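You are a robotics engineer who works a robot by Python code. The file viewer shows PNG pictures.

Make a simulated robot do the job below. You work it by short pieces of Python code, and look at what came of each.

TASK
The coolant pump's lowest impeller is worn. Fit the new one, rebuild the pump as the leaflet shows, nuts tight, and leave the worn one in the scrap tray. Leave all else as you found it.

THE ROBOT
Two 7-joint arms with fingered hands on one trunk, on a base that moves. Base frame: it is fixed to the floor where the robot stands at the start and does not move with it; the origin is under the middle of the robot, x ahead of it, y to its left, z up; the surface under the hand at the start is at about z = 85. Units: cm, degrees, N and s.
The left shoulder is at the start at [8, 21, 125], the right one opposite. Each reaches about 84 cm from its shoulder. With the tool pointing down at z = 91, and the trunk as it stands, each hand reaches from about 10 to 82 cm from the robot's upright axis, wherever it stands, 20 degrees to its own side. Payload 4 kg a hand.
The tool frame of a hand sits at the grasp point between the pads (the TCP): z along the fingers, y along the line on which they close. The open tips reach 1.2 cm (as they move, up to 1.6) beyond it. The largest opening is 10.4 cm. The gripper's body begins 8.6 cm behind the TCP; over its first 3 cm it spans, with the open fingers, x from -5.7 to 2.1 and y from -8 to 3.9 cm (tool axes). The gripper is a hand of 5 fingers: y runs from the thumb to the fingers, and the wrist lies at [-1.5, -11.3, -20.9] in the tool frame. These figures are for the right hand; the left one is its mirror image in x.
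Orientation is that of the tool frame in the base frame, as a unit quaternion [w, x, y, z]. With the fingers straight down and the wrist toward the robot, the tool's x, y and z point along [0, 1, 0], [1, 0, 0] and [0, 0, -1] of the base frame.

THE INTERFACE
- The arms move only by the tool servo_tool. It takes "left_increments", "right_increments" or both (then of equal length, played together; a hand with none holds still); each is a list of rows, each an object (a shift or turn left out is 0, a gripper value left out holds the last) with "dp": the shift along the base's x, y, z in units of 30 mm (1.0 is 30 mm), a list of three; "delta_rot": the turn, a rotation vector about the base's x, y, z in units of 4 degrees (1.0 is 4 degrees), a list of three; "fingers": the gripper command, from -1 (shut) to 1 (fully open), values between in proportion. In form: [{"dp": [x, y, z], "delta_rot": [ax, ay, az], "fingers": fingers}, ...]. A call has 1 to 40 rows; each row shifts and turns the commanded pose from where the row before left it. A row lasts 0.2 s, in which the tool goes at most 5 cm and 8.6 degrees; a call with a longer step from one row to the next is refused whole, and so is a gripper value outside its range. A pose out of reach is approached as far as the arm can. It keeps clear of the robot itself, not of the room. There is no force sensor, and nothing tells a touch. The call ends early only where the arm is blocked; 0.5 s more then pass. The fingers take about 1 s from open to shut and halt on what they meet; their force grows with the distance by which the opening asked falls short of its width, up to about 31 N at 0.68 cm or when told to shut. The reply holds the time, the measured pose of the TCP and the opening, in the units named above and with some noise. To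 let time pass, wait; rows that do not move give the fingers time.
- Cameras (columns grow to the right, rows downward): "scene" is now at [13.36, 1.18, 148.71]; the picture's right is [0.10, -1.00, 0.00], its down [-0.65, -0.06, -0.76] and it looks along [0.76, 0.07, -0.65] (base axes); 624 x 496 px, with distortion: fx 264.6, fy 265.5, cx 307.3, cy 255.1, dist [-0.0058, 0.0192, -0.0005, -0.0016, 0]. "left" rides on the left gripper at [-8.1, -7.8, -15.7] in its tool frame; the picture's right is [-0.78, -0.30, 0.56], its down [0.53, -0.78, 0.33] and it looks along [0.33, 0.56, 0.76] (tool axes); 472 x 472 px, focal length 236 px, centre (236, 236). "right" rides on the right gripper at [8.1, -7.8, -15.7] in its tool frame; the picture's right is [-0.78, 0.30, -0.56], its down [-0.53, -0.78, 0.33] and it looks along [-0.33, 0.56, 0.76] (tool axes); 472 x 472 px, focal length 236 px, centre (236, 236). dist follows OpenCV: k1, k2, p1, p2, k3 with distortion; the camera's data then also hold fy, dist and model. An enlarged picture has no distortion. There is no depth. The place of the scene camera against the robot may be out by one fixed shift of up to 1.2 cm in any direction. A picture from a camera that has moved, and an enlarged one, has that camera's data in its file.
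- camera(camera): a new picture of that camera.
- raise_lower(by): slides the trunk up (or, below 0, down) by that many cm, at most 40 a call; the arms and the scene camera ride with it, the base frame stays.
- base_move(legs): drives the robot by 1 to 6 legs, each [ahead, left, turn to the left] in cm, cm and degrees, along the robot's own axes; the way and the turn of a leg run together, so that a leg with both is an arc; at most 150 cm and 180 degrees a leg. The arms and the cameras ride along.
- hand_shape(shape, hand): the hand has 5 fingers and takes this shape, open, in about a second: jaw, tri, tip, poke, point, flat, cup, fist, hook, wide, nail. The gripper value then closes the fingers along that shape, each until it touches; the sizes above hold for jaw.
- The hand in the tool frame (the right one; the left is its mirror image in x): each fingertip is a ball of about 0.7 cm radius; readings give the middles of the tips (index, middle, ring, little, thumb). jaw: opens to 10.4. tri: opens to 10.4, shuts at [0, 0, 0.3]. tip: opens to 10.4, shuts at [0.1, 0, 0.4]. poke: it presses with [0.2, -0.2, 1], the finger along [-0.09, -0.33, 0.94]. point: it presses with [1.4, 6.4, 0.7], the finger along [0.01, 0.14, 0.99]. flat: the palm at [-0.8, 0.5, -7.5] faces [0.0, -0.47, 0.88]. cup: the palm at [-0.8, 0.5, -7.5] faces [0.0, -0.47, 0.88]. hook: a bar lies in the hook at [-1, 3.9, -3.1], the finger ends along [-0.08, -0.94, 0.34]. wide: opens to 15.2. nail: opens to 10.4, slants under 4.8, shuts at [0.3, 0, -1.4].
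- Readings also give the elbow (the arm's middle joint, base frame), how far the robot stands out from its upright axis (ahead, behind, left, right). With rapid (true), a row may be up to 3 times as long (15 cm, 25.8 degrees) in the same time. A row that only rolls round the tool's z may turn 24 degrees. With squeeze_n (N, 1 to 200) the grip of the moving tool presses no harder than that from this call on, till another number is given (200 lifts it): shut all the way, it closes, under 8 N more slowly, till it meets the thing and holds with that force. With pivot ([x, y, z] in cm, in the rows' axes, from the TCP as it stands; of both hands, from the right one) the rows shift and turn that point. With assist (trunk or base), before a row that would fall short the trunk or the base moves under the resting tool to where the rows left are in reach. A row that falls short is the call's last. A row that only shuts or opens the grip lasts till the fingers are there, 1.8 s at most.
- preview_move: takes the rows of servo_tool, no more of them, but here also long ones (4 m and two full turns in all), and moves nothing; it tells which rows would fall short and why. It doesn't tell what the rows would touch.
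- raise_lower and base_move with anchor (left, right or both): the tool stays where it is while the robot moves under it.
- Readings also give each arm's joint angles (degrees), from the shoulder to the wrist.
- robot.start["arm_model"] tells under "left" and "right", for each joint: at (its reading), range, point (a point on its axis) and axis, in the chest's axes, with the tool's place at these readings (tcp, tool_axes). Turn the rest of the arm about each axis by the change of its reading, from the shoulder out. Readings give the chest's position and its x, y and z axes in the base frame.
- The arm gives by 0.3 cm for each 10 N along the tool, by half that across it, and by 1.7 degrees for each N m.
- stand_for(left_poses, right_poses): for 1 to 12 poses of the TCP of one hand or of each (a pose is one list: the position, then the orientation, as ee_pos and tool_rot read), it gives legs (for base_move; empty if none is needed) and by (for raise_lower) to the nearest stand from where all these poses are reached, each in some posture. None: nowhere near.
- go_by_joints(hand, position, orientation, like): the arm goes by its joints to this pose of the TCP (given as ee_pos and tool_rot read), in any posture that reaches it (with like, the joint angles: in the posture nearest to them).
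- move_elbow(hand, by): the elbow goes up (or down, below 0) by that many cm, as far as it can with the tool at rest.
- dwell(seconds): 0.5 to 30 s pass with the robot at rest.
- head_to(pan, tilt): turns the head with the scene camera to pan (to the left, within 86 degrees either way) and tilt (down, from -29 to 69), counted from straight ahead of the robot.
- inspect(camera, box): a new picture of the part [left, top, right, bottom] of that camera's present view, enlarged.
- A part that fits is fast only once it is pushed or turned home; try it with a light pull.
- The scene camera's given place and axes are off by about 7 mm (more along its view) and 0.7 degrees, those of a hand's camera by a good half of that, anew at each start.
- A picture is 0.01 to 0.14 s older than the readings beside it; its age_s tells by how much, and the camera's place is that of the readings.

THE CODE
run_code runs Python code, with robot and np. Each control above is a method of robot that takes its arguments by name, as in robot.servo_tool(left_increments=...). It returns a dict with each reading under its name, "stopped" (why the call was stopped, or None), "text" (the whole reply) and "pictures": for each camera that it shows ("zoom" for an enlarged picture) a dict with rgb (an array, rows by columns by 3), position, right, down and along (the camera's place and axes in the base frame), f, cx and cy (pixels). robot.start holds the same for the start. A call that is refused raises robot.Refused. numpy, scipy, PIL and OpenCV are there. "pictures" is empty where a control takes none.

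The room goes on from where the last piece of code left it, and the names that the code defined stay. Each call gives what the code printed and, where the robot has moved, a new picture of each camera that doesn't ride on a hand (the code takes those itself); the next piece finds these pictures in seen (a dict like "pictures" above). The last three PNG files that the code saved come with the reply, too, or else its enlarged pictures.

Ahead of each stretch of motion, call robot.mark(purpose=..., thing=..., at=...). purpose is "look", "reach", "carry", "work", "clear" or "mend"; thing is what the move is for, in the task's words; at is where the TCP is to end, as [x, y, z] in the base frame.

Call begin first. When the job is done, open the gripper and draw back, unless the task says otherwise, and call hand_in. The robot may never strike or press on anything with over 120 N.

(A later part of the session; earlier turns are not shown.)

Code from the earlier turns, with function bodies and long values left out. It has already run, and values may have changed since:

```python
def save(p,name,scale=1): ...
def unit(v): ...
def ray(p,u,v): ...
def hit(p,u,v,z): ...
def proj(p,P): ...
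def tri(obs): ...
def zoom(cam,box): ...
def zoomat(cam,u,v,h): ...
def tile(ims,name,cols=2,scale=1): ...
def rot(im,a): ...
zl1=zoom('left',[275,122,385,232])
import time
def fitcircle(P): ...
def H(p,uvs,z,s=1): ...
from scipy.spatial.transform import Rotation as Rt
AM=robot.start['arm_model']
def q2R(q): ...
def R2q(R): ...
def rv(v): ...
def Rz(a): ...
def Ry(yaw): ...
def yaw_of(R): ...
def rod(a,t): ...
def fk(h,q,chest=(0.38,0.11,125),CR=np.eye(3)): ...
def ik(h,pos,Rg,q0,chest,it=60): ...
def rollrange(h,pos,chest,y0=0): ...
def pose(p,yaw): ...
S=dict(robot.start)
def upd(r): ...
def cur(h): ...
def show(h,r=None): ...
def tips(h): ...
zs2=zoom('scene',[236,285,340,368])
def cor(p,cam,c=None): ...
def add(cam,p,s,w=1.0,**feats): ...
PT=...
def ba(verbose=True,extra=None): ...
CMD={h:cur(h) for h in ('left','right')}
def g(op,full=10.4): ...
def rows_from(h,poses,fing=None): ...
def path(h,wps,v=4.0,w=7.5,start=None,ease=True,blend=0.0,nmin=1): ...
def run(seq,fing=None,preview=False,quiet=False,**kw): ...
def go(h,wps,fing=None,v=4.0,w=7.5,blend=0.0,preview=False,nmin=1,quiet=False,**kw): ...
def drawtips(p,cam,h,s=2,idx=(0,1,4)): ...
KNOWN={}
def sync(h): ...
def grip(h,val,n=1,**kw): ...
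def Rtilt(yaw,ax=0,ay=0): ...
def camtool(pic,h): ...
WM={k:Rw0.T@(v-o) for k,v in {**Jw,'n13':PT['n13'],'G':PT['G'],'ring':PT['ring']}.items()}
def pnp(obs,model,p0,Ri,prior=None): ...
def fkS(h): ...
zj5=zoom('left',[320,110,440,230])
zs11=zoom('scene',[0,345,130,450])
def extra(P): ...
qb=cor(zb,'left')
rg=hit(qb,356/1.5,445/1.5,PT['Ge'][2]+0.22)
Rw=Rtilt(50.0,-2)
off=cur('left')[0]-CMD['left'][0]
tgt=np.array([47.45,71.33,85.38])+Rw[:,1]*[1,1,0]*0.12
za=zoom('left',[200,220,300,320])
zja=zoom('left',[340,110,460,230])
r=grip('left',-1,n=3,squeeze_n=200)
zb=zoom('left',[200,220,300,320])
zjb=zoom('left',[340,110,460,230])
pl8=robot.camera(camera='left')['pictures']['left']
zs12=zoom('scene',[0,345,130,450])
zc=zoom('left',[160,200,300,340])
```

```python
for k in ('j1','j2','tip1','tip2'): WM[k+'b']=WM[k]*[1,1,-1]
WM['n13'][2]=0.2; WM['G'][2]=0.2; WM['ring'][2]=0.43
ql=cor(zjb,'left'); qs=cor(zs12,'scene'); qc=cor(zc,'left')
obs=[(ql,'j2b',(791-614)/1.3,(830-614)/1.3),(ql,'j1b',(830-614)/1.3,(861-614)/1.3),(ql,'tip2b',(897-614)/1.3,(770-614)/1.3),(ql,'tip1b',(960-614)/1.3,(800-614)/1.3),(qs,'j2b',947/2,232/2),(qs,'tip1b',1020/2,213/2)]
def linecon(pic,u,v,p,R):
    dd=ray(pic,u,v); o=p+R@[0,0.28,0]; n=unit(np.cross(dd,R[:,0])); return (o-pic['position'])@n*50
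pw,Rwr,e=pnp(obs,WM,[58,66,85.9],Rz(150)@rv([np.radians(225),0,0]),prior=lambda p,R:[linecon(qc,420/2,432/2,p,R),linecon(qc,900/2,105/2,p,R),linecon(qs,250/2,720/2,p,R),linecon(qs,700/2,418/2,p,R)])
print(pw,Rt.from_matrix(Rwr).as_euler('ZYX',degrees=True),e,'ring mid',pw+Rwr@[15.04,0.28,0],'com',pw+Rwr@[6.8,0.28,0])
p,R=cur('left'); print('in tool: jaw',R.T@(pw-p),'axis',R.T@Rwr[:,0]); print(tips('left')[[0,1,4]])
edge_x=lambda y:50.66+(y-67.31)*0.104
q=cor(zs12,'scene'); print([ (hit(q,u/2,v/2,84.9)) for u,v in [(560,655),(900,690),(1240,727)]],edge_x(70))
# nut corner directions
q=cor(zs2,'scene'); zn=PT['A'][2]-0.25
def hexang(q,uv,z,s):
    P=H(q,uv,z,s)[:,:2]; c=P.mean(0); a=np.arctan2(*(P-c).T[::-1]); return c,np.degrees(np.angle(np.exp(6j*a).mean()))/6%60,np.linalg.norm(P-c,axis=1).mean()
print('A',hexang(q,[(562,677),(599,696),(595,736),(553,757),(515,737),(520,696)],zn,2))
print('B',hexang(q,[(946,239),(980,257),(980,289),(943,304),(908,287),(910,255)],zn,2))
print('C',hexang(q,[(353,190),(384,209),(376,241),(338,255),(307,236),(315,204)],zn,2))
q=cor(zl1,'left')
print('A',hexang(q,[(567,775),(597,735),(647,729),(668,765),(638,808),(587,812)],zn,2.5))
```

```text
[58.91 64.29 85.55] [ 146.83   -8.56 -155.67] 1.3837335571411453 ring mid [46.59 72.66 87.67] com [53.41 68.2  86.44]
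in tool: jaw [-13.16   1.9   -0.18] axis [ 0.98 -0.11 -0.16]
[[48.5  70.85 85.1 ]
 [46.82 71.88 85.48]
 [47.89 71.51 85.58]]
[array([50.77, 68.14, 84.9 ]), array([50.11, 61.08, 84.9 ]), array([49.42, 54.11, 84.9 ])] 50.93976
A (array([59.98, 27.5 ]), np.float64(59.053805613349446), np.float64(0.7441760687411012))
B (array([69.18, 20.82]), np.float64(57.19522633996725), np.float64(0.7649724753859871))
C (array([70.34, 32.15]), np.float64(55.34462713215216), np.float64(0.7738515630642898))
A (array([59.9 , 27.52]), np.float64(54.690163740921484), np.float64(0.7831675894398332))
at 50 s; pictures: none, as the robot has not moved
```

```python
def Rtop(zeta,pitch=0):
    z=np.array([np.cos(np.radians(zeta)),np.sin(np.radians(zeta)),0]); y=np.array([0,0,-1.]); return np.array([np.cross(y,z),y,z]).T@rv([np.radians(pitch),0,0])
rng=np.random.default_rng(0)
def solve_all(h,pos,R,chest=(18.95,23.4,125),head=-6,n=14):
    rg=np.array(AM[h]['range']); sols=[]
    for i in range(n):
        q0=rg[:,0]+(rg[:,1]-rg[:,0])*rng.uniform(0.1,0.9,7)
        q,e=ik(h,Rz(-head)@(np.array(pos)-chest),Rz(-head)@R,q0,(0,0,0),80)
        if e<0.1:
            el=Rz(head)@fk(h,q,(0,0,0))[2][3]+chest; m=np.minimum(q-rg[:,0],rg[:,1]-q).min(); sols.append((m,q,el))
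    sols.sort(key=lambda s:-s[0]); return sols
def udir(a): return np.array([np.cos(np.radians(a)),np.sin(np.radians(a)),0])
beta=18
def rep(name,pos,R,**k):
    s=solve_all('left',pos,R,**k); seen_=set(); print(name,np.round(pos,1),'wrist',np.round(pos+R@[1.5,-11.3,-20.9],0))
    for m,q,el in s:
        key=(np.sign(q[4]),np.sign(q[5]),np.sign(q[6]))
        if key in seen_: continue
        seen_.add(key); print('     margin %.0f'%m,np.round(q),np.round(el))
rep('edge',np.array([48.4,71.3,85.1]),Rtop(-105))
rep('edge',np.array([48.4,71.3,85.1]),Rtop(-90))
for nut,ths in (('A',(131,191,226)),('B',(191,226,251)),('C',(111,131,166,-49))):
    for t in ths: rep(f'{nut} {t}',np.r_[PT[nut][:2],100.3]+12.3*udir(t),Rtop(t+90+beta))
```

```text
edge [48.4 71.3 85.1] wrist [52. 92. 96.]
edge [48.4 71.3 85.1] wrist [47. 92. 96.]
     margin 5 [  72.   64.  128.    9.   70.  110. -165.] [ 42.  68. 113.]
     margin 5 [ -99.  -61.   89.    9.  108. -110.   24.] [ 34.  69. 111.]
     margin 3 [  80.   60.  -73.    9.  -90.  112. -156.] [ 34.  69. 110.]
A 131 [ 51.8  36.8 100.3] wrist [ 61.  55. 112.]
     margin 7 [  78.   48.  -81.   96.  103. -108.   90.] [ 34.  65. 105.]
     margin 5 [ -16.   92.  122.   96. -101. -110.  -13.] [ 56.  31. 127.]
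     margin 3 [-13.  97. 127.  96.  74. 105. 169.] [ 56.  32. 130.]
A 191 [ 47.8  25.2 100.3] wrist [ 36.  43. 112.]
     margin 4 [  37.  -46.  -18.  143. -140.   88.  -78.] [  9.  32. 105.]
     margin 4 [-29. -45.  15. 143.  45. -57. 137.] [ 10.  56. 105.]
A 226 [ 51.4  18.7 100.3] wrist [ 32.  26. 112.]
     margin 17 [-83. -13.   9. 130. 140.  83.  48.] [28. 52. 96.]
     margin 2 [ 29. -64. -58. 130. -38. -33. 165.] [  3.  34. 113.]
B 191 [ 57.1  18.5 100.3] wrist [ 46.  36. 112.]
     margin 19 [-20. -10.   3. 128.  31. -74. 146.] [22. 46. 96.]
     margin 18 [  42.   87. -129.  128.   -3.  -34.  -94.] [ 52.  62. 125.]
     margin 17 [  75.   39. -116.  128. -147.   52.    4.] [ 34.  62. 102.]
     margin 13 [  11.  -11.  -25.  128. -151.   76.  -39.] [21. 44. 96.]
     margin 6 [ -65.   99.  138.  128.  158.   85. -142.] [ 37.  15. 131.]
     margin 3 [  30.  100. -139.  128.  161.   37.  116.] [ 55.  56. 132.]
B 226 [ 60.6  12.  100.3] wrist [ 41.  20. 112.]
     margin 29 [   4.   73. -111.  113.   13.  -86.  -78.] [ 58.  44. 117.]
     margin 16 [  70.  -12. -121.  113.  -33.  -70. -156.] [25. 39. 95.]
     margin 14 [ -13.  101. -133.  113. -150.   74.  133.] [ 57.  35. 132.]
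     margin 7 [-93. 107. 140. 113.  21. -27.  47.] [ 23.  16. 135.]
     margin 3 [ 60. -63. -74. 113. -37. -38. 152.] [ 11.  23. 112.]
B 251 [ 65.2   9.2 100.3] wrist [ 44.   8. 112.]
     margin 26 [  81.  -40. -121.   87.  110.   66.   43.] [ 22.  26. 101.]
     margin 18 [ -15.   77. -104.   87.   29.  -97.  -66.] [ 57.  34. 119.]
     margin 16 [ -16.   80. -107.   87. -148.   95.  117.] [ 57.  34. 120.]
C 111 [ 65.9  43.7 100.3] wrist [ 81.  58. 112.]
C 131 [ 62.3  41.5 100.3] wrist [ 72.  60. 112.]
     margin 17 [  62.   73.  -95.   66.  -54.   98. -110.] [ 43.  68. 117.]
     margin 4 [  60.   59.  -71.   66.  105. -111.   77.] [ 42.  65. 109.]
     margin 3 [  -0.   92.  125.   66. -104. -112.    5.] [ 58.  38. 127.]
C 166 [ 58.4  35.2 100.3] wrist [ 55.  56. 112.]
     margin 23 [  84.   84. -116.  107.  -45.   47.  -88.] [ 33.  73. 123.]
     margin 2 [  74.   17.  -50.  107.   73. -113.  108.] [30. 51. 96.]
C -49 [ 78.4  22.9 100.3] wrist [ 69.   4. 112.]
     margin 23 [-49.  69.  58.  25.  75.  89.  96.] [ 43.  20. 113.]
     margin 21 [ -51.   77.   95.   25. -143.  -82.  -79.] [ 43.  18. 119.]
     margin 17 [ -27.   82. -117.   25.   65.  -98.  -60.] [ 55.  29. 122.]
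     margin 12 [ -25.   75.  -85.   25. -148.  103.  115.] [ 55.  30. 117.]
at 50 s; pictures: none, as the robot has not moved
```

```python
robot.mark(purpose='mend',thing='wrench',at=[47.6,71.3,84.7])
p,R=CMD['left']
ps=path('left',[(p+[0,0,-0.7],R)],nmin=8,ease=False)
f=[g(x) for x in (0.4,0.8,1.2,1.6,2.0,2.5,3.0,3.4)]
r=run({'left':ps},{'left':f},squeeze_n=12); print(S['left_fingertips'])
zb=zoom('left',[190,210,310,330]); zj5=zoom('left',[320,110,440,230]); zs11=zoom('scene',[0,345,130,450])
tile([zb,zj5],'a.png',2,1.5); save({'rgb':drawtips(zs11,'scene','left')},'b.png')
```

```text
left t 53.3 pos [47.68 71.41 84.56] yaw 50.0 tilt 2.3 open 3.27 q [89.9, -0.2, -20.2, 123.4, 8.9, -84.9, -11.5] elbow [27.63, 41.37, 87.14] 
   meas-cmd [ 0.2  -0.02 -0.11] [ 0.09 -0.28 -0.03]
[[-0.89, 2.41, 0.41], [0.83, 2.39, 0.33], [2.44, -0.68, -5.62], [3.59, -0.75, -6.2], [-0.01, -2.54, 0.34]]
at 53 s; pictures: scene, a.png, b.png
```

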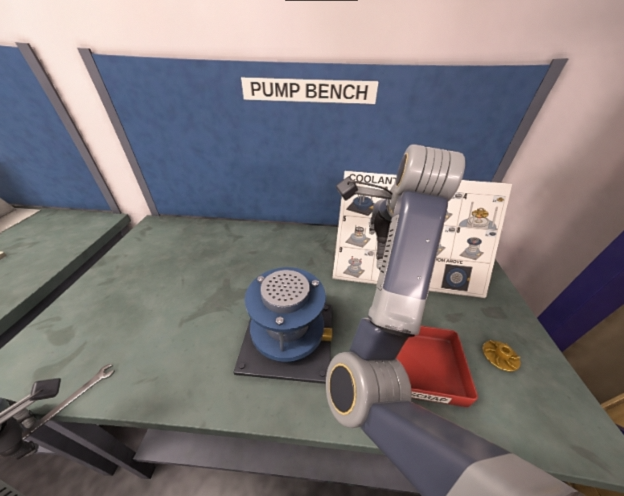

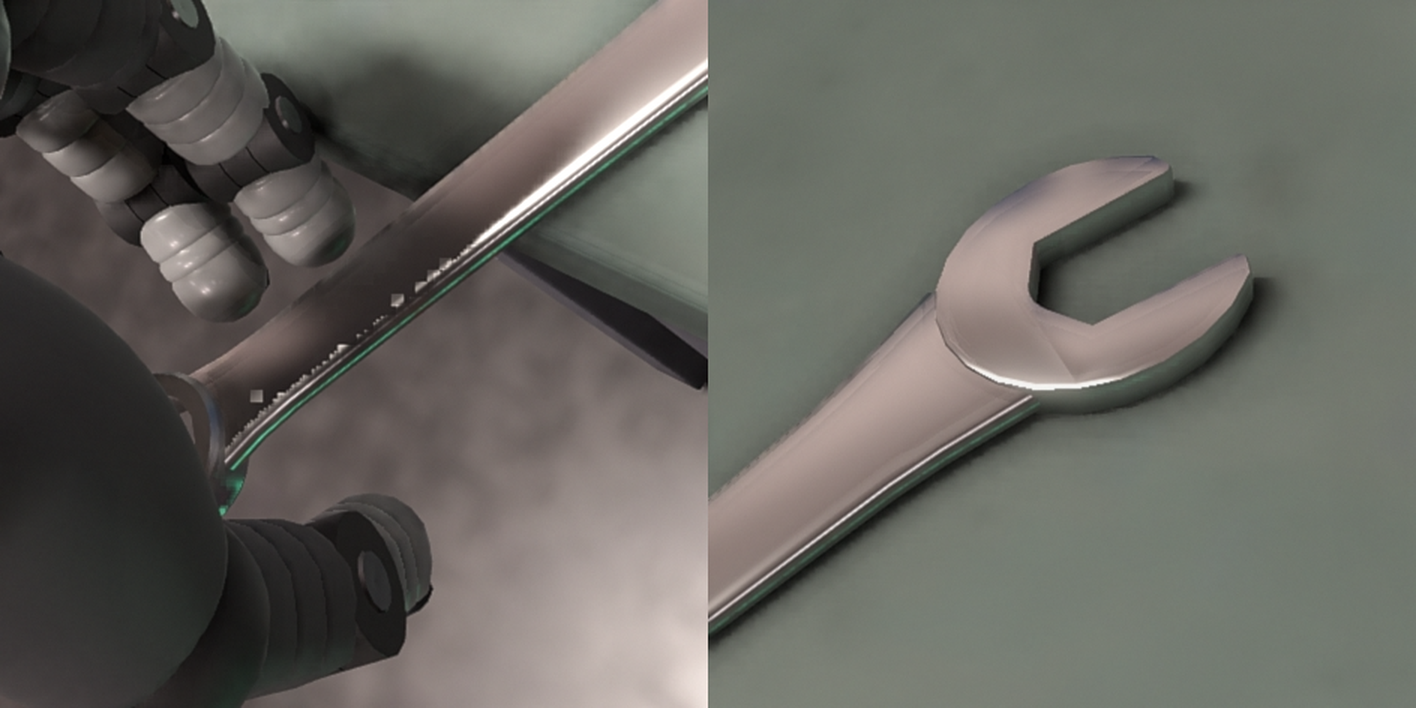

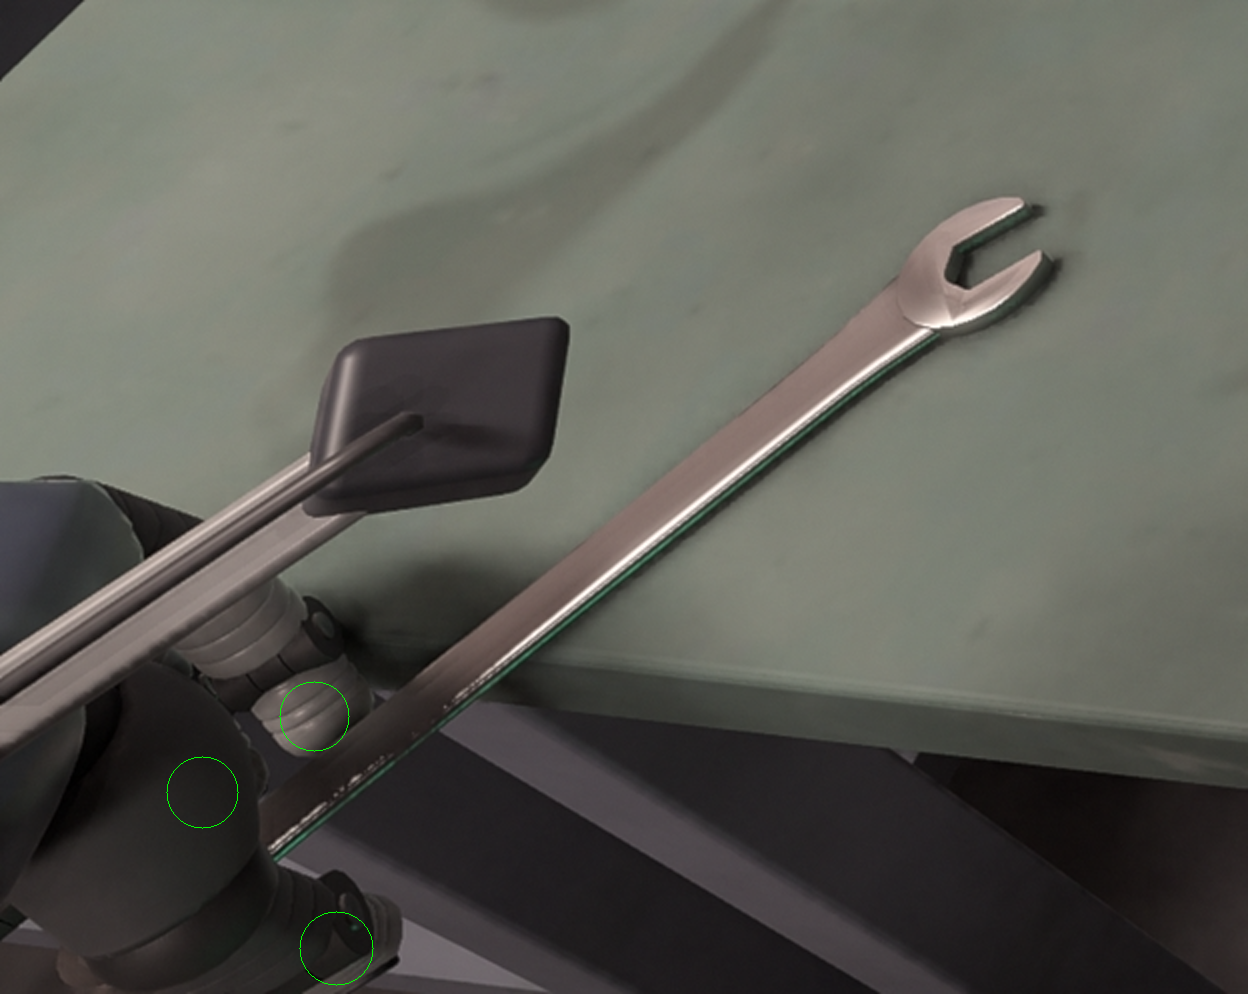

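```python
ql=cor(zj5,'left'); qs=cor(zs11,'scene'); qb=cor(zb,'left')
obs=[(ql,'j2b',(1033-708)/1.5,243/1.5),(ql,'j1b',(1094-708)/1.5,324/1.5),(ql,'tip2b',(1168-708)/1.5,165/1.5),(ql,'tip1b',(1243-708)/1.5,256/1.5),(qs,'j2b',953/2,246/2),(qs,'j1b',967/2,289/2)]
pw,Rwr,e=pnp(obs,WM,[58.8,64.3,85.1],Rz(147)@rv([np.pi,0,0]),prior=lambda p,R:[linecon(qb,245/1.5,402/1.5,p,R),linecon(qb,640/1.5,75/1.5,p,R),linecon(qs,330/2,790/2,p,R),linecon(qs,700/2,478/2,p,R),R[2,0]*500,R[2,1]*100])
rg=pw+Rwr@[15.04,0.28,0]; thw=Rt.from_matrix(Rwr).as_euler('ZYX',degrees=True); print(pw,thw,e,'ring mid',rg)
Rw=Rtilt(thw[0]-90-5,-1.5)
off=np.array([0.16,-0.07,-0.12])
tgt=np.r_[rg[:2],85.52]+Rw[:,1]*[1,1,0]*0.05
robot.mark(purpose='reach',thing='wrench',at=list(tgt))
r=go('left',[(tgt-off,Rw)],v=1.0)
z0=zoom('left',[200,220,300,320]); save({'rgb':drawtips(z0,'left','left')},'a.png')
```

```text
[58.69 64.06 85.11] [147.64   0.19 179.32] 2.28496516660281 ring mid [46.13 72.35 85.07]
left t 54.4 pos [46.22 72.47 85.67] yaw 52.5 tilt 1.8 open 3.28 q [90.7, 2.2, -18.8, 124.0, 8.9, -87.9, -10.6] elbow [27.91, 42.7, 86.84] 
   meas-cmd [0.22 0.01 0.03] [ 0.29 -0.07 -0.09]
at 54 s; pictures: scene, a.png
```

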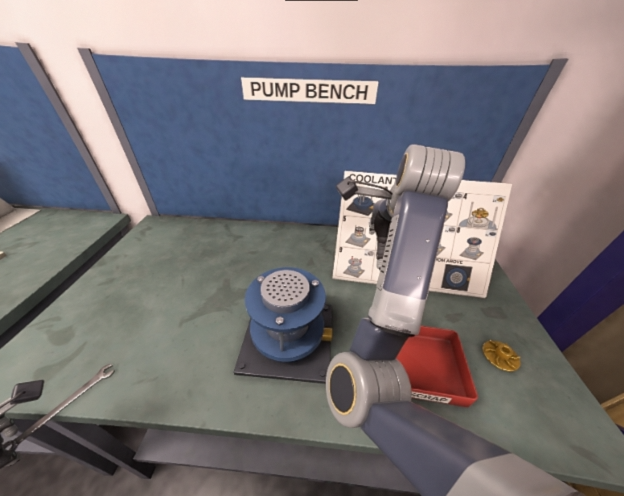

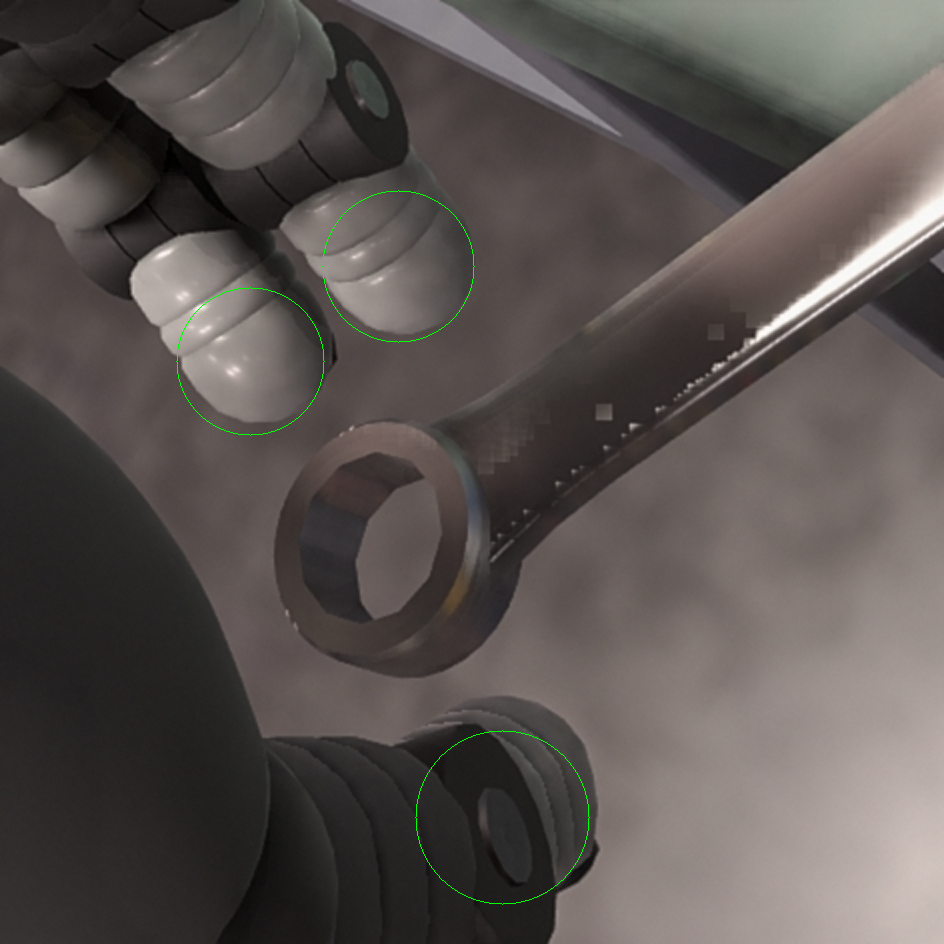

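```python
r=grip('left',-1,squeeze_n=10); show('left',r); print(S['left_fingertips'])
za=zoom('left',[200,220,300,320]); zja=zoom('left',[340,110,460,230])
r=grip('left',-1,n=2,squeeze_n=15); show('left',r); print(S['left_fingertips'])
zb=zoom('left',[200,220,300,320]); zjb=zoom('left',[340,110,460,230])
tile([za,zja,zb,zjb],'a.png',2,1.3)
```

```text
left t 55.7 pos [46.24 72.47 85.66] yaw 52.5 tilt 1.7 open 1.4 q [90.7, 2.2, -18.8, 124.0, 8.8, -87.9, -10.6] elbow [27.91, 42.7, 86.84] 
[[-0.83, 1.3, 0.38], [0.94, 1.45, 0.39], [2.44, -0.68, -5.62], [3.59, -0.75, -6.2], [0.04, -1.52, 0.36]]
left t 56.5 pos [46.23 72.46 85.66] yaw 52.5 tilt 1.7 open 1.13 q [90.7, 2.1, -18.8, 124.0, 8.8, -87.9, -10.6] elbow [27.91, 42.7, 86.84] 
[[-0.77, 1.31, 0.35], [0.73, 1.35, 0.34], [2.49, -0.74, -6.37], [3.65, -0.73, -6.93], [-0.03, -1.37, 0.2]]
at 57 s; pictures: scene, a.png
```

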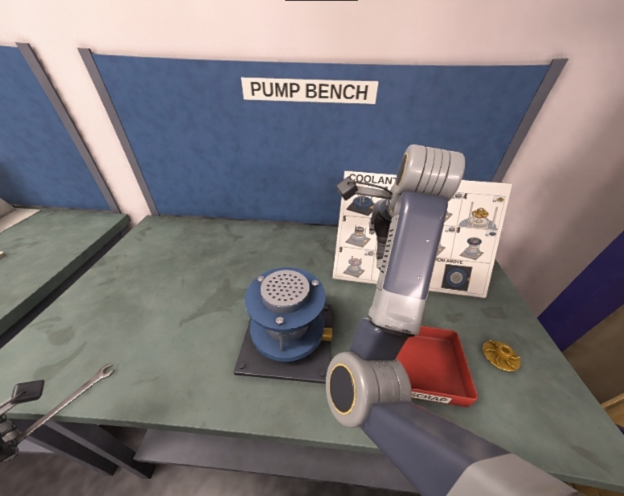

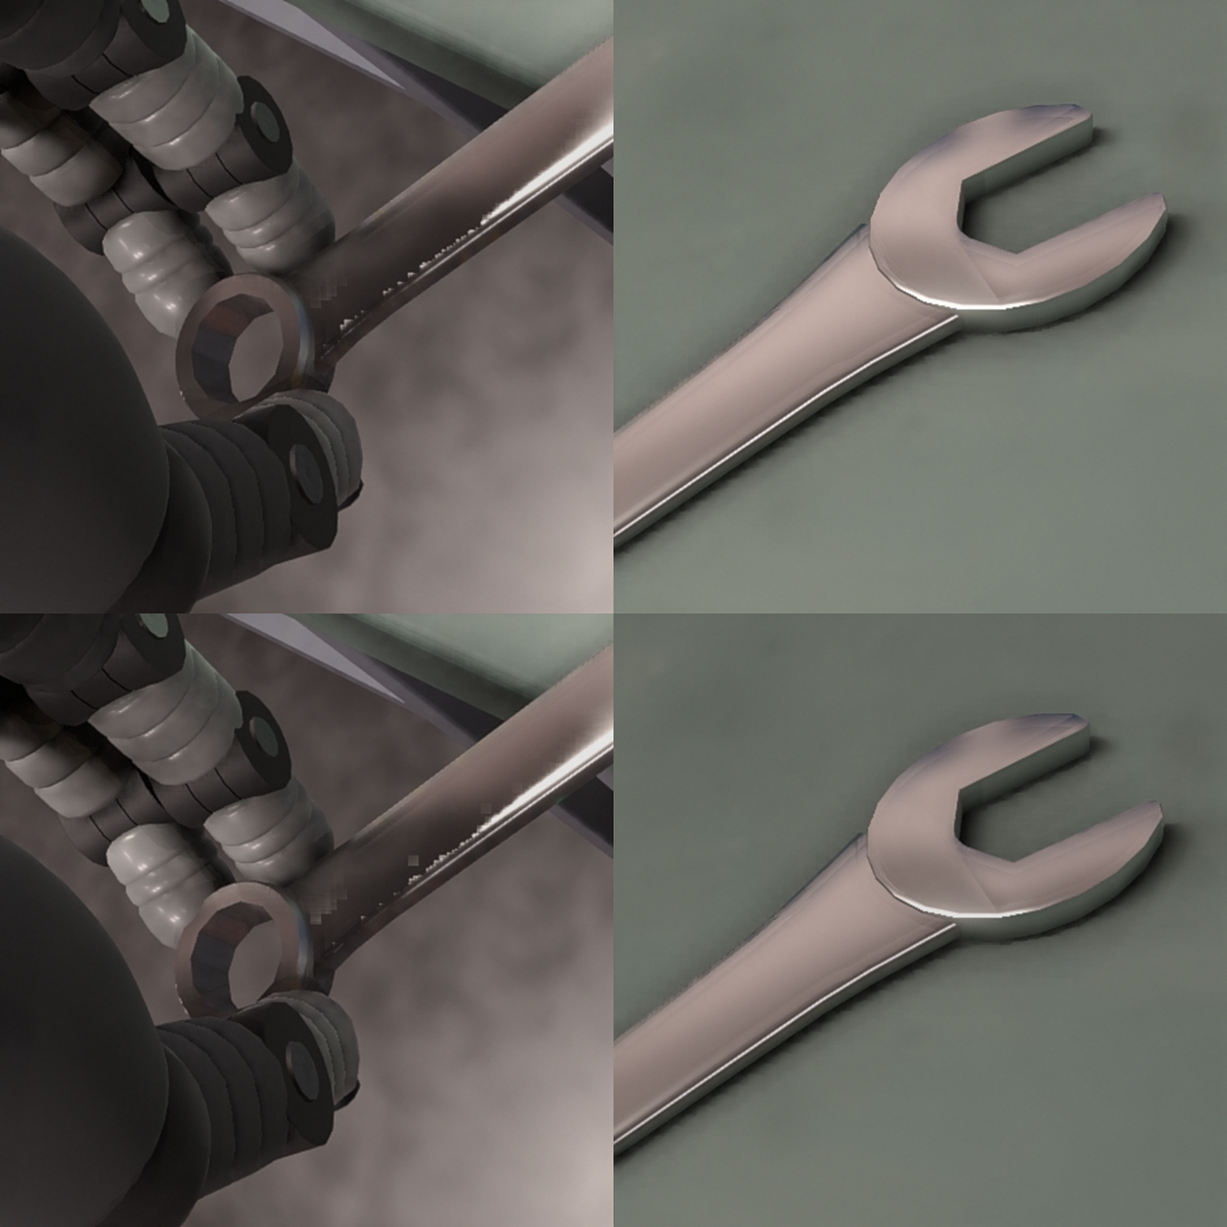

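```python
robot.mark(purpose='carry',thing='wrench',at=[50,70,88])
p,R=CMD['left']
r=go('left',[(p+[0,0,1.6],R),(p+[0,0,2.6]+udir(-32)*4.5,R)],v=1.0,blend=0.4); print(S['left_fingertips'])
zb=zoom('left',[200,220,300,320]); zjb=zoom('left',[340,110,460,230]); zs11=zoom('scene',[0,335,140,445])
tile([zb,zjb],'a.png',2,1.5); save(zs11,'b.png',2)
```

```text
left t 58.5 pos [49.89 70.1  88.06] yaw 52.5 tilt 1.7 open 1.14 q [83.1, 6.6, -23.6, 126.5, 2.6, -93.7, 0.8] elbow [28.27, 45.31, 86.7] 
   meas-cmd [ 0.07  0.03 -0.18] [ 0.36  0.14 -0.08]
[[-0.77, 1.31, 0.35], [0.73, 1.35, 0.34], [2.57, -0.38, -6.52], [3.67, -0.61, -7.02], [-0.03, -1.37, 0.2]]
at 59 s; pictures: scene, a.png, b.png
```

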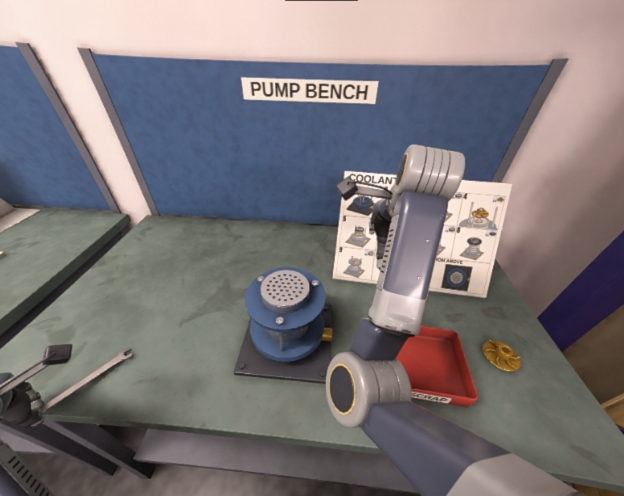

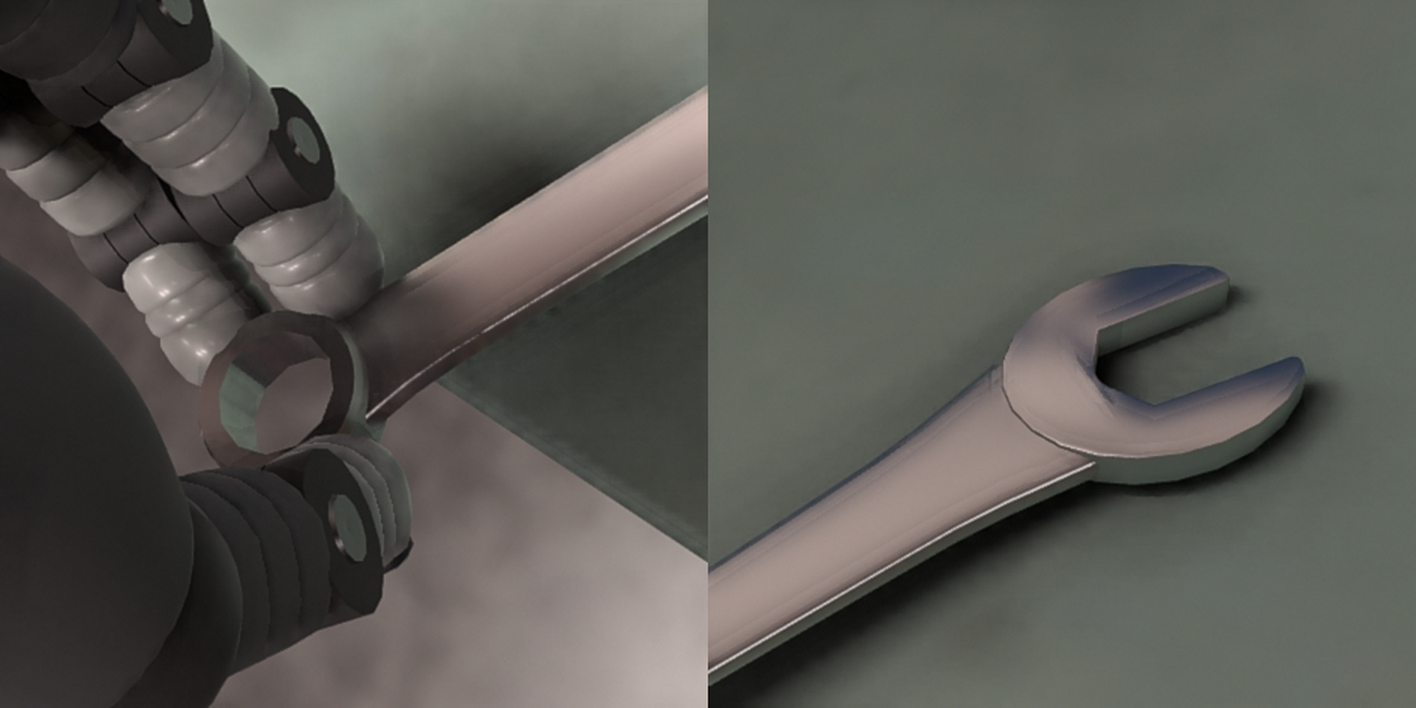

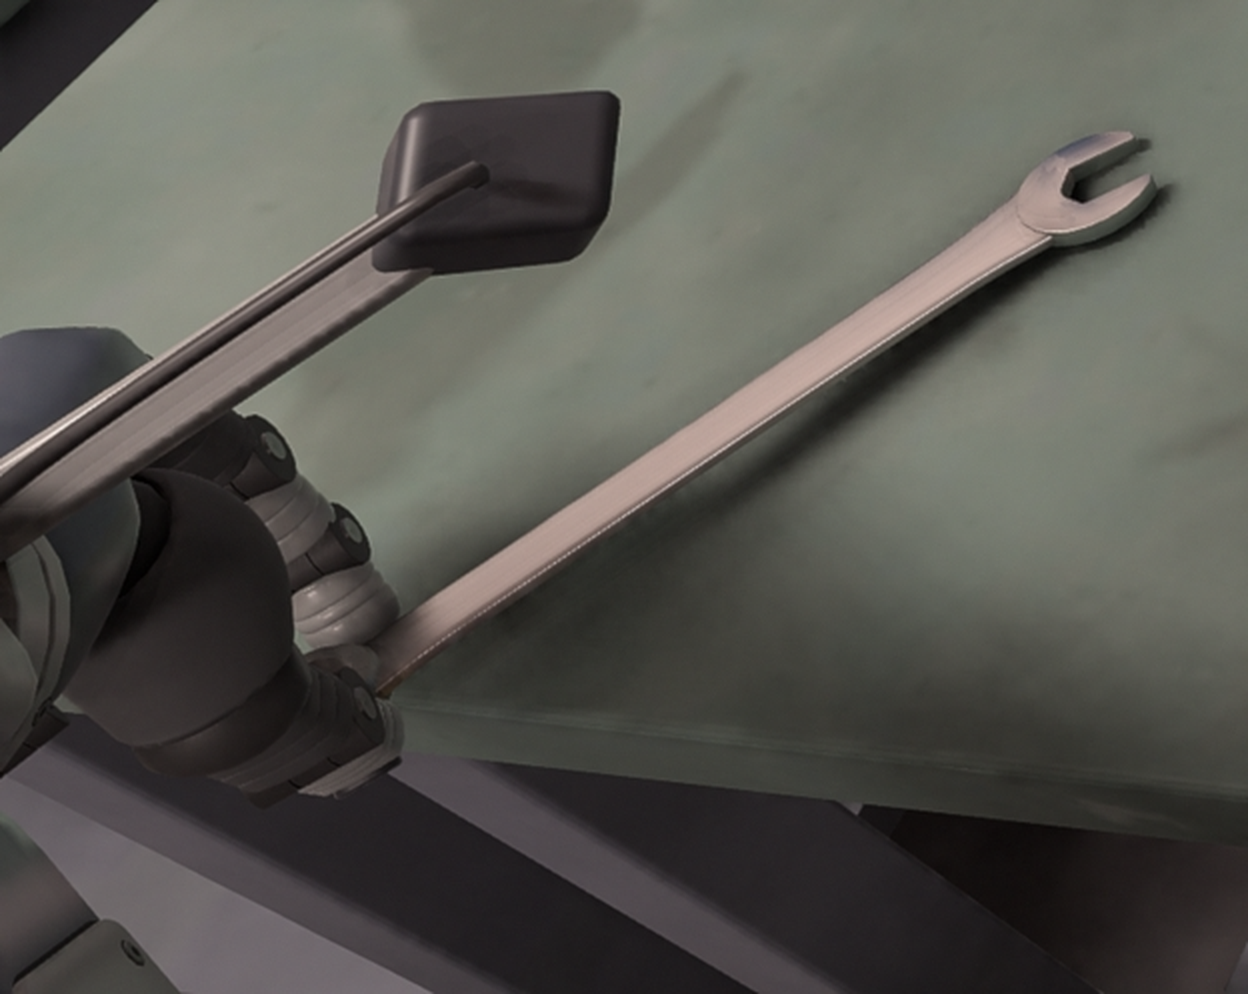

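```python
def wpose(pic,s,pts,ringpic=None,rs=1,ruv=None,off=0,init=None):
    q=cor(pic,'left'); obs=[(q,k,(u-off)/s,v/s) for k,(u,v) in pts.items()]
    if ringpic is not None: obs.append((cor(ringpic,'left'),'ringb',ruv[0]/rs,ruv[1]/rs))
    p,R=cur('left'); 
    pw,Rwr,e=pnp(obs,WM,p+R@[-15,1.3,1],R@rv([0,0,np.radians(-5)]),prior=lambda a,b:[((R.T@(a+b@[15.04,0.28,0]-p))[0]-0.0)*10])
    eu=Rt.from_matrix(Rwr@rv([np.pi,0,0])).as_euler('ZYX',degrees=True)
    print('jaw',pw,'theta,pitch,roll',eu,'rms %.1f'%e,'| tool: jaw',R.T@(pw-p),'ring',R.T@(pw+Rwr@[15.04,0.28,0]-p),'euler',Rt.from_matrix(R.T@Rwr).as_euler('ZYX',degrees=True))
    return pw,Rwr
WM['ringb']=WM['ring']*[1,1,-1]
wpose(zjb,1.5,dict(j2b=(1097,331),j1b=(1156,405),tip2b=(1225,277),tip1b=(1295,357)),zb,1.5,(276,390),off=708)
p,R=CMD['left']
r=go('left',[(p+[0,0,2.6]+udir(-32)*4.5,R)],v=1.2,squeeze_n=19,fing=-1); print(S['left_fingertips'])
zb=zoom('left',[200,220,300,320]); zjb=zoom('left',[340,130,460,250]); zs11=zoom('scene',[10,315,150,425])
tile([zb,zjb],'a.png',2,1.5); save(zs11,'b.png',2)
```

```text
jaw [62.38 61.97 85.33] theta,pitch,roll [146.77  -7.7    2.79] rms 0.7 | tool: jaw [-14.87   1.06   2.68] ring [0.02 0.3  0.74] euler [-3.99  7.49  4.52]
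left t 60.1 pos [53.64 67.54 90.65] yaw 52.5 tilt 1.7 open 1.04 q [74.9, 13.8, -28.0, 126.9, -1.9, -101.2, 12.0] elbow [29.63, 48.89, 87.37] 
   meas-cmd [ 0.   -0.15 -0.19] [ 0.36  0.14 -0.08]
[[-0.82, 0.94, 0.29], [1.07, 1.47, 0.56], [2.57, -0.38, -6.52], [3.67, -0.61, -7.02], [-0.07, -1.3, 0.27]]
at 60 s; pictures: scene, a.png, b.png
```

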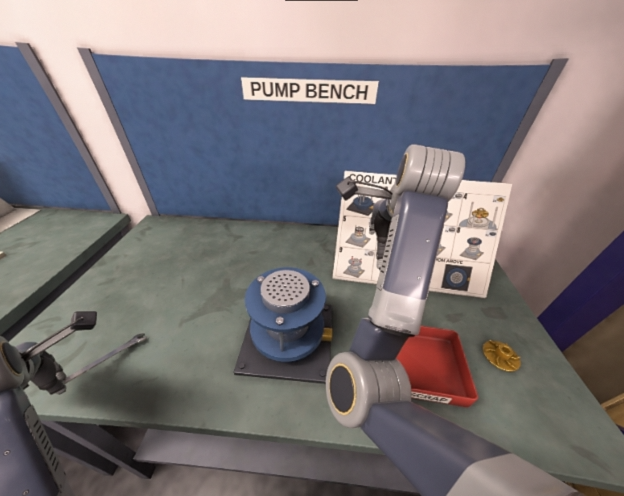

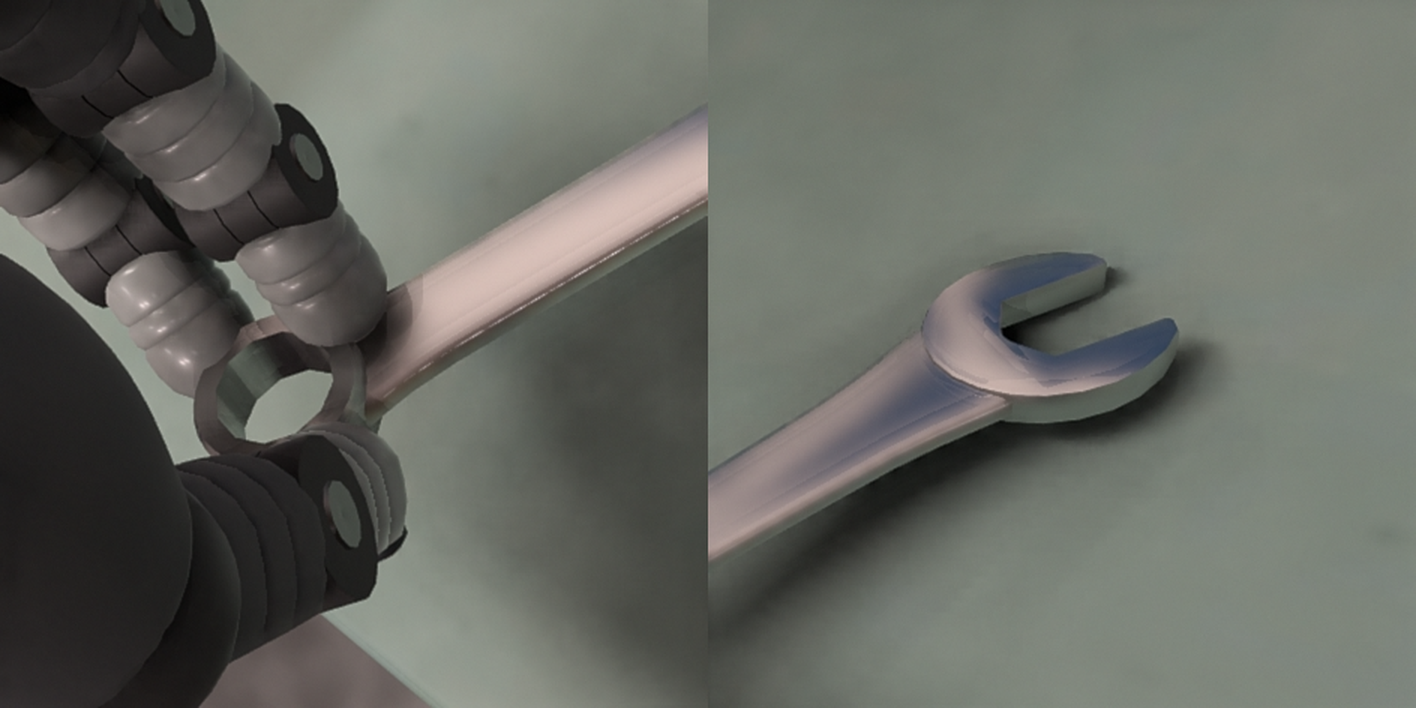

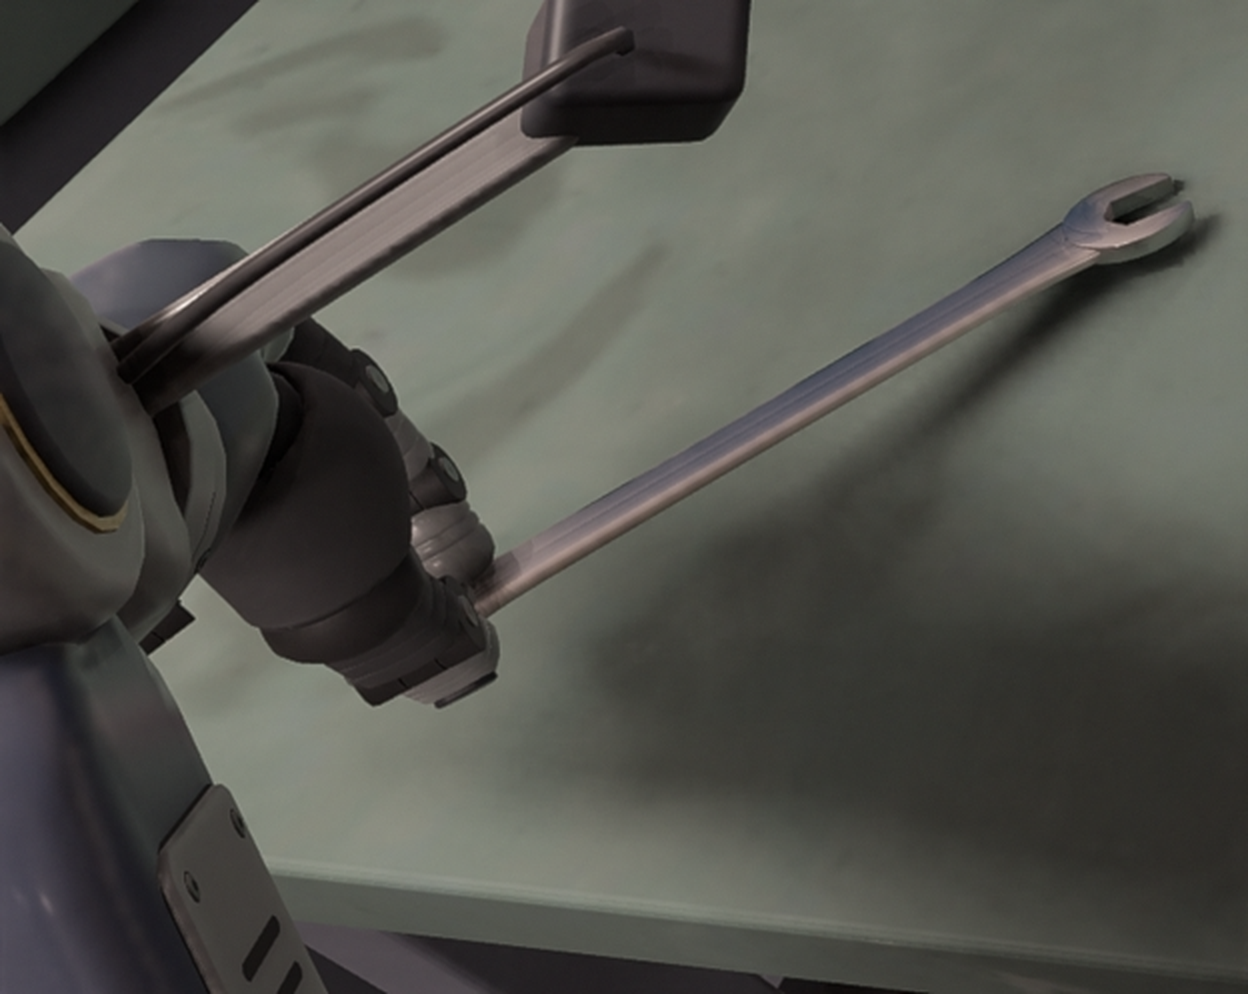

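```python
def ik2(h,pos,R,q0,base,it=40):
    bx,by,head,cz=base; chest=np.array([bx+0.5,by+0.35,cz])
    q,e=ik(h,Rz(-head)@(np.array(pos)-chest),Rz(-head)@R,q0,(0,0,0),it)
    rg=np.array(AM[h]['range']); 
    for k in range(3):
        if e<0.1: q,e=ik(h,Rz(-head)@(np.array(pos)-chest),Rz(-head)@R,q,(0,0,0),8)
    return q,e,np.minimum(q-rg[:,0],rg[:,1]-q).min(),Rz(head)@fk(h,q,(0,0,0))[2][3]+chest
def nutpose(nut,t,beta=15,pitch=-8): return np.r_[PT[nut][:2],100.3]+12.3*udir(t),Rtop(t+90+beta,pitch)
print(Rtop(0,-8)[:,2])
seeds=[[62,73,-95,66,-54,98,-110],[84,84,-116,107,-45,47,-88],[42,87,-129,128,-3,-34,-94],[4,73,-111,113,13,-86,-78],[70,50,-90,100,-60,70,-90]]
def best(pos,R,base):
    o=[ik2('left',pos,R,s,base) for s in seeds]; o=[x for x in o if x[1]<0.1 and x[0][6]<0 and x[0][2]<0 and abs(x[0][4])<125]
    return max(o,key=lambda x:x[2]) if o else None
tests={'edge':(np.array([47.4,60.2,85.1]),Rtop(-70,0)),'A131':nutpose('A',131),'A166':nutpose('A',166),'A191':nutpose('A',191),'A226':nutpose('A',226),'B191':nutpose('B',191),'B226':nutpose('B',226),'C131':nutpose('C',131),'C166':nutpose('C',166)}
t0=time.time()
for base in [(18.5,23,-6,125),(12,30,-6,125),(6,24,-6,125),(6,34,-6,125),(12,40,-6,125),(12,40,-25,125),(14,50,-35,125),(6,34,-6,115),(12,40,-25,115)]:
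    out={}
    for k,(p,R) in tests.items():
        b=best(p,R,base); out[k]=None if b is None else int(b[2])
    print(base,out)
print(time.time()-t0)
```

```text
[ 0.99  0.   -0.14]
(18.5, 23, -6, 125) {'edge': None, 'A131': 33, 'A166': 16, 'A191': 2, 'A226': 14, 'B191': 19, 'B226': 32, 'C131': 27, 'C166': 26}
(12, 30, -6, 125) {'edge': 3, 'A131': 38, 'A166': 26, 'A191': 15, 'A226': 30, 'B191': 29, 'B226': 43, 'C131': 27, 'C166': 42}
(6, 24, -6, 125) {'edge': 12, 'A131': 31, 'A166': 36, 'A191': 22, 'A226': 28, 'B191': 16, 'B226': 45, 'C131': 10, 'C166': 44}
(6, 34, -6, 125) {'edge': 11, 'A131': 36, 'A166': 38, 'A191': 28, 'A226': 38, 'B191': 26, 'B226': 47, 'C131': 20, 'C166': 53}
(12, 40, -6, 125) {'edge': 5, 'A131': 43, 'A166': 30, 'A191': 27, 'A226': 36, 'B191': 36, 'B226': 45, 'C131': 36, 'C166': 49}
(12, 40, -25, 125) {'edge': None, 'A131': 35, 'A166': 17, 'A191': 14, 'A226': 27, 'B191': 35, 'B226': 37, 'C131': 36, 'C166': 31}
(14, 50, -35, 125) {'edge': None, 'A131': 36, 'A166': 17, 'A191': 22, 'A226': 27, 'B191': 40, 'B226': 36, 'C131': 35, 'C166': 29}
(6, 34, -6, 115) {'edge': 10, 'A131': 30, 'A166': 34, 'A191': 23, 'A226': 31, 'B191': 18, 'B226': 36, 'C131': 15, 'C166': 43}
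(12, 40, -25, 115) {'edge': None, 'A131': 33, 'A166': 11, 'A191': 8, 'A226': 21, 'B191': 28, 'B226': 29, 'C131': 30, 'C166': 27}
13.932908773422241
at 60 s; pictures: none, as the robot has not moved
```

```python
for base in [(9,35,-6,125),(9,35,-6,115)]:
    print(base)
    for ye in (42,48,54,60,66,72):
        out={}
        for ze in (-110,-95,-80,-65,-50):
            b=best(np.array([edge_x(ye)-2.6,ye,85.1]),Rtop(ze,-7),base); out[ze]=None if b is None else int(b[2])
        print(ye,out)
base=(9,35,-6,125)
for k,(p,R) in {**tests,'e':(np.array([edge_x(54)-2.6,54,85.1]),Rtop(-75,-7)),'C111':nutpose('C',111),'C-49':nutpose('C',-49),'B251':nutpose('B',251)}.items():
    b=best(p,R,base); print(k,None if b is None else (np.round(b[0]),np.round(b[3])))
```

```text
(9, 35, -6, 125)
42 {-110: 35, -95: 24, -80: 16, -65: 6, -50: None}
48 {-110: 31, -95: 23, -80: 15, -65: 6, -50: None}
54 {-110: 30, -95: 22, -80: 14, -65: 8, -50: None}
60 {-110: 30, -95: 20, -80: 13, -65: 8, -50: 4}
66 {-110: 27, -95: 21, -80: 12, -65: 6, -50: 2}
72 {-110: 19, -95: 25, -80: 14, -65: 7, -50: 2}
(9, 35, -6, 115)
42 {-110: 35, -95: 28, -80: 20, -65: 16, -50: 3}
48 {-110: 31, -95: 23, -80: 18, -65: 12, -50: 2}
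54 {-110: 29, -95: 22, -80: 16, -65: 11, -50: 7}
60 {-110: 27, -95: 19, -80: 12, -65: 7, -50: 4}
66 {-110: 25, -95: 18, -80: 11, -65: 5, -50: 2}
72 {-110: 17, -95: 20, -80: 11, -65: 5, -50: None}
edge (array([ 100.,   69., -132.,   83.,  -39.,   49., -116.]), array([ 16.,  84., 116.]))
A131 (array([  44.,   81., -101.,   80.,  -51.,   74.,  -92.]), array([ 41.,  75., 121.]))
A166 (array([  54.,   74., -105.,  114.,  -90.,   42.,  -31.]), array([ 37.,  78., 117.]))
A191 (array([  28.,   90., -119.,  122.,   27.,  -38., -110.]), array([ 46.,  68., 126.]))
A226 (array([  -7.,   88., -112.,  104.,   36.,  -75.,  -75.]), array([ 49.,  50., 125.]))
B191 (array([  16.,   93., -116.,   98.,   50.,  -27., -126.]), array([ 48.,  62., 128.]))
B226 (array([ -10.,   76.,  -95.,   78.,   33.,  -68., -101.]), array([ 48.,  49., 118.]))
C131 (array([  31.,   85., -109.,   46.,  -36.,   88., -112.]), array([ 46.,  70., 123.]))
C166 (array([ 53.,  68., -91.,  92., -77.,  59., -54.]), array([ 37.,  77., 114.]))
e (array([  92.,   73., -135.,   95.,  -50.,   36., -101.]), array([ 20.,  84., 118.]))
C111 None
C-49 None
B251 (array([-32.,  78., -91.,  43.,  37., -75., -92.]), array([ 44.,  39., 119.]))
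at 60 s; pictures: none, as the robot has not moved
```

```python
robot.mark(purpose='mend',thing='wrench',at=[45,66,85.6])
p,R=CMD['left']
r=go('left',[(p+[0,0,-3.2]-udir(-32)*0.65,R)],v=1.5,squeeze_n=13,fing=-1); print(S['left_fingertips'])
r=upd(robot.raise_lower(by=9,anchor='left')); show('left',r); show('right')
r=upd(robot.base_move(legs=[[-10.7,10.9,0]],anchor='left')); show('left',r); show('right'); print(S['robot x, y, heading'],S['chest position'],S['left_fingertips'])
sync('left'); sync('right')
zb=zoom('left',[200,220,300,320]); zjb=zoom('left',[340,120,460,240])
tile([zb,zjb],'a.png',2,1.5)
```

```text
left t 61.2 pos [53.31 67.97 87.46] yaw 52.5 tilt 1.7 open 1.07 q [76.6, 6.6, -27.0, 125.1, -3.1, -92.6, 8.6] elbow [28.31, 45.4, 87.09] 
   meas-cmd [ 0.23 -0.06 -0.18] [ 0.18 -0.04 -0.09]
[[-0.82, 0.9, 0.3], [0.8, 1.39, 0.37], [2.57, -0.38, -6.52], [3.67, -0.61, -7.02], [0.0, -1.46, 0.31]]
left t 63.2 pos [53.25 67.95 87.4 ] yaw 52.5 tilt 1.8 open 0.87 q [79.2, -7.0, -26.1, 115.3, -6.0, -70.4, 4.1] elbow [26.27, 38.52, 96.3] 
right t 63.2 pos [ 75.54   7.35 114.16] yaw -5.9 tilt 0.1 open 10.36 q [-32.5, 63.8, 27.5, 86.6, -32.1, -103.9, -9.0] elbow [47.65, 14.35, 111.17] 
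left t 66.9 pos [53.13 67.94 87.51] yaw 52.7 tilt 1.6 open 0.8 q [60.9, 0.6, -46.5, 109.8, -25.8, -81.3, 41.5] elbow [17.2, 55.1, 95.8] 
right t 66.9 pos [ 65.85  19.24 114.25] yaw -5.8 tilt 0.1 open 10.36 q [-32.5, 63.9, 27.5, 86.7, -32.1, -103.9, -9.0] elbow [37.55, 26.29, 110.9] 
[9.45, 35.0, -5.7] [9.31, 35.24, 125.96] [[-0.81, 0.68, 0.18], [0.84, 1.4, 0.64], [2.48, -0.4, -6.57], [3.63, -0.51, -7.1], [-0.01, -0.8, 0.2]]
at 67 s; pictures: scene, a.png
```

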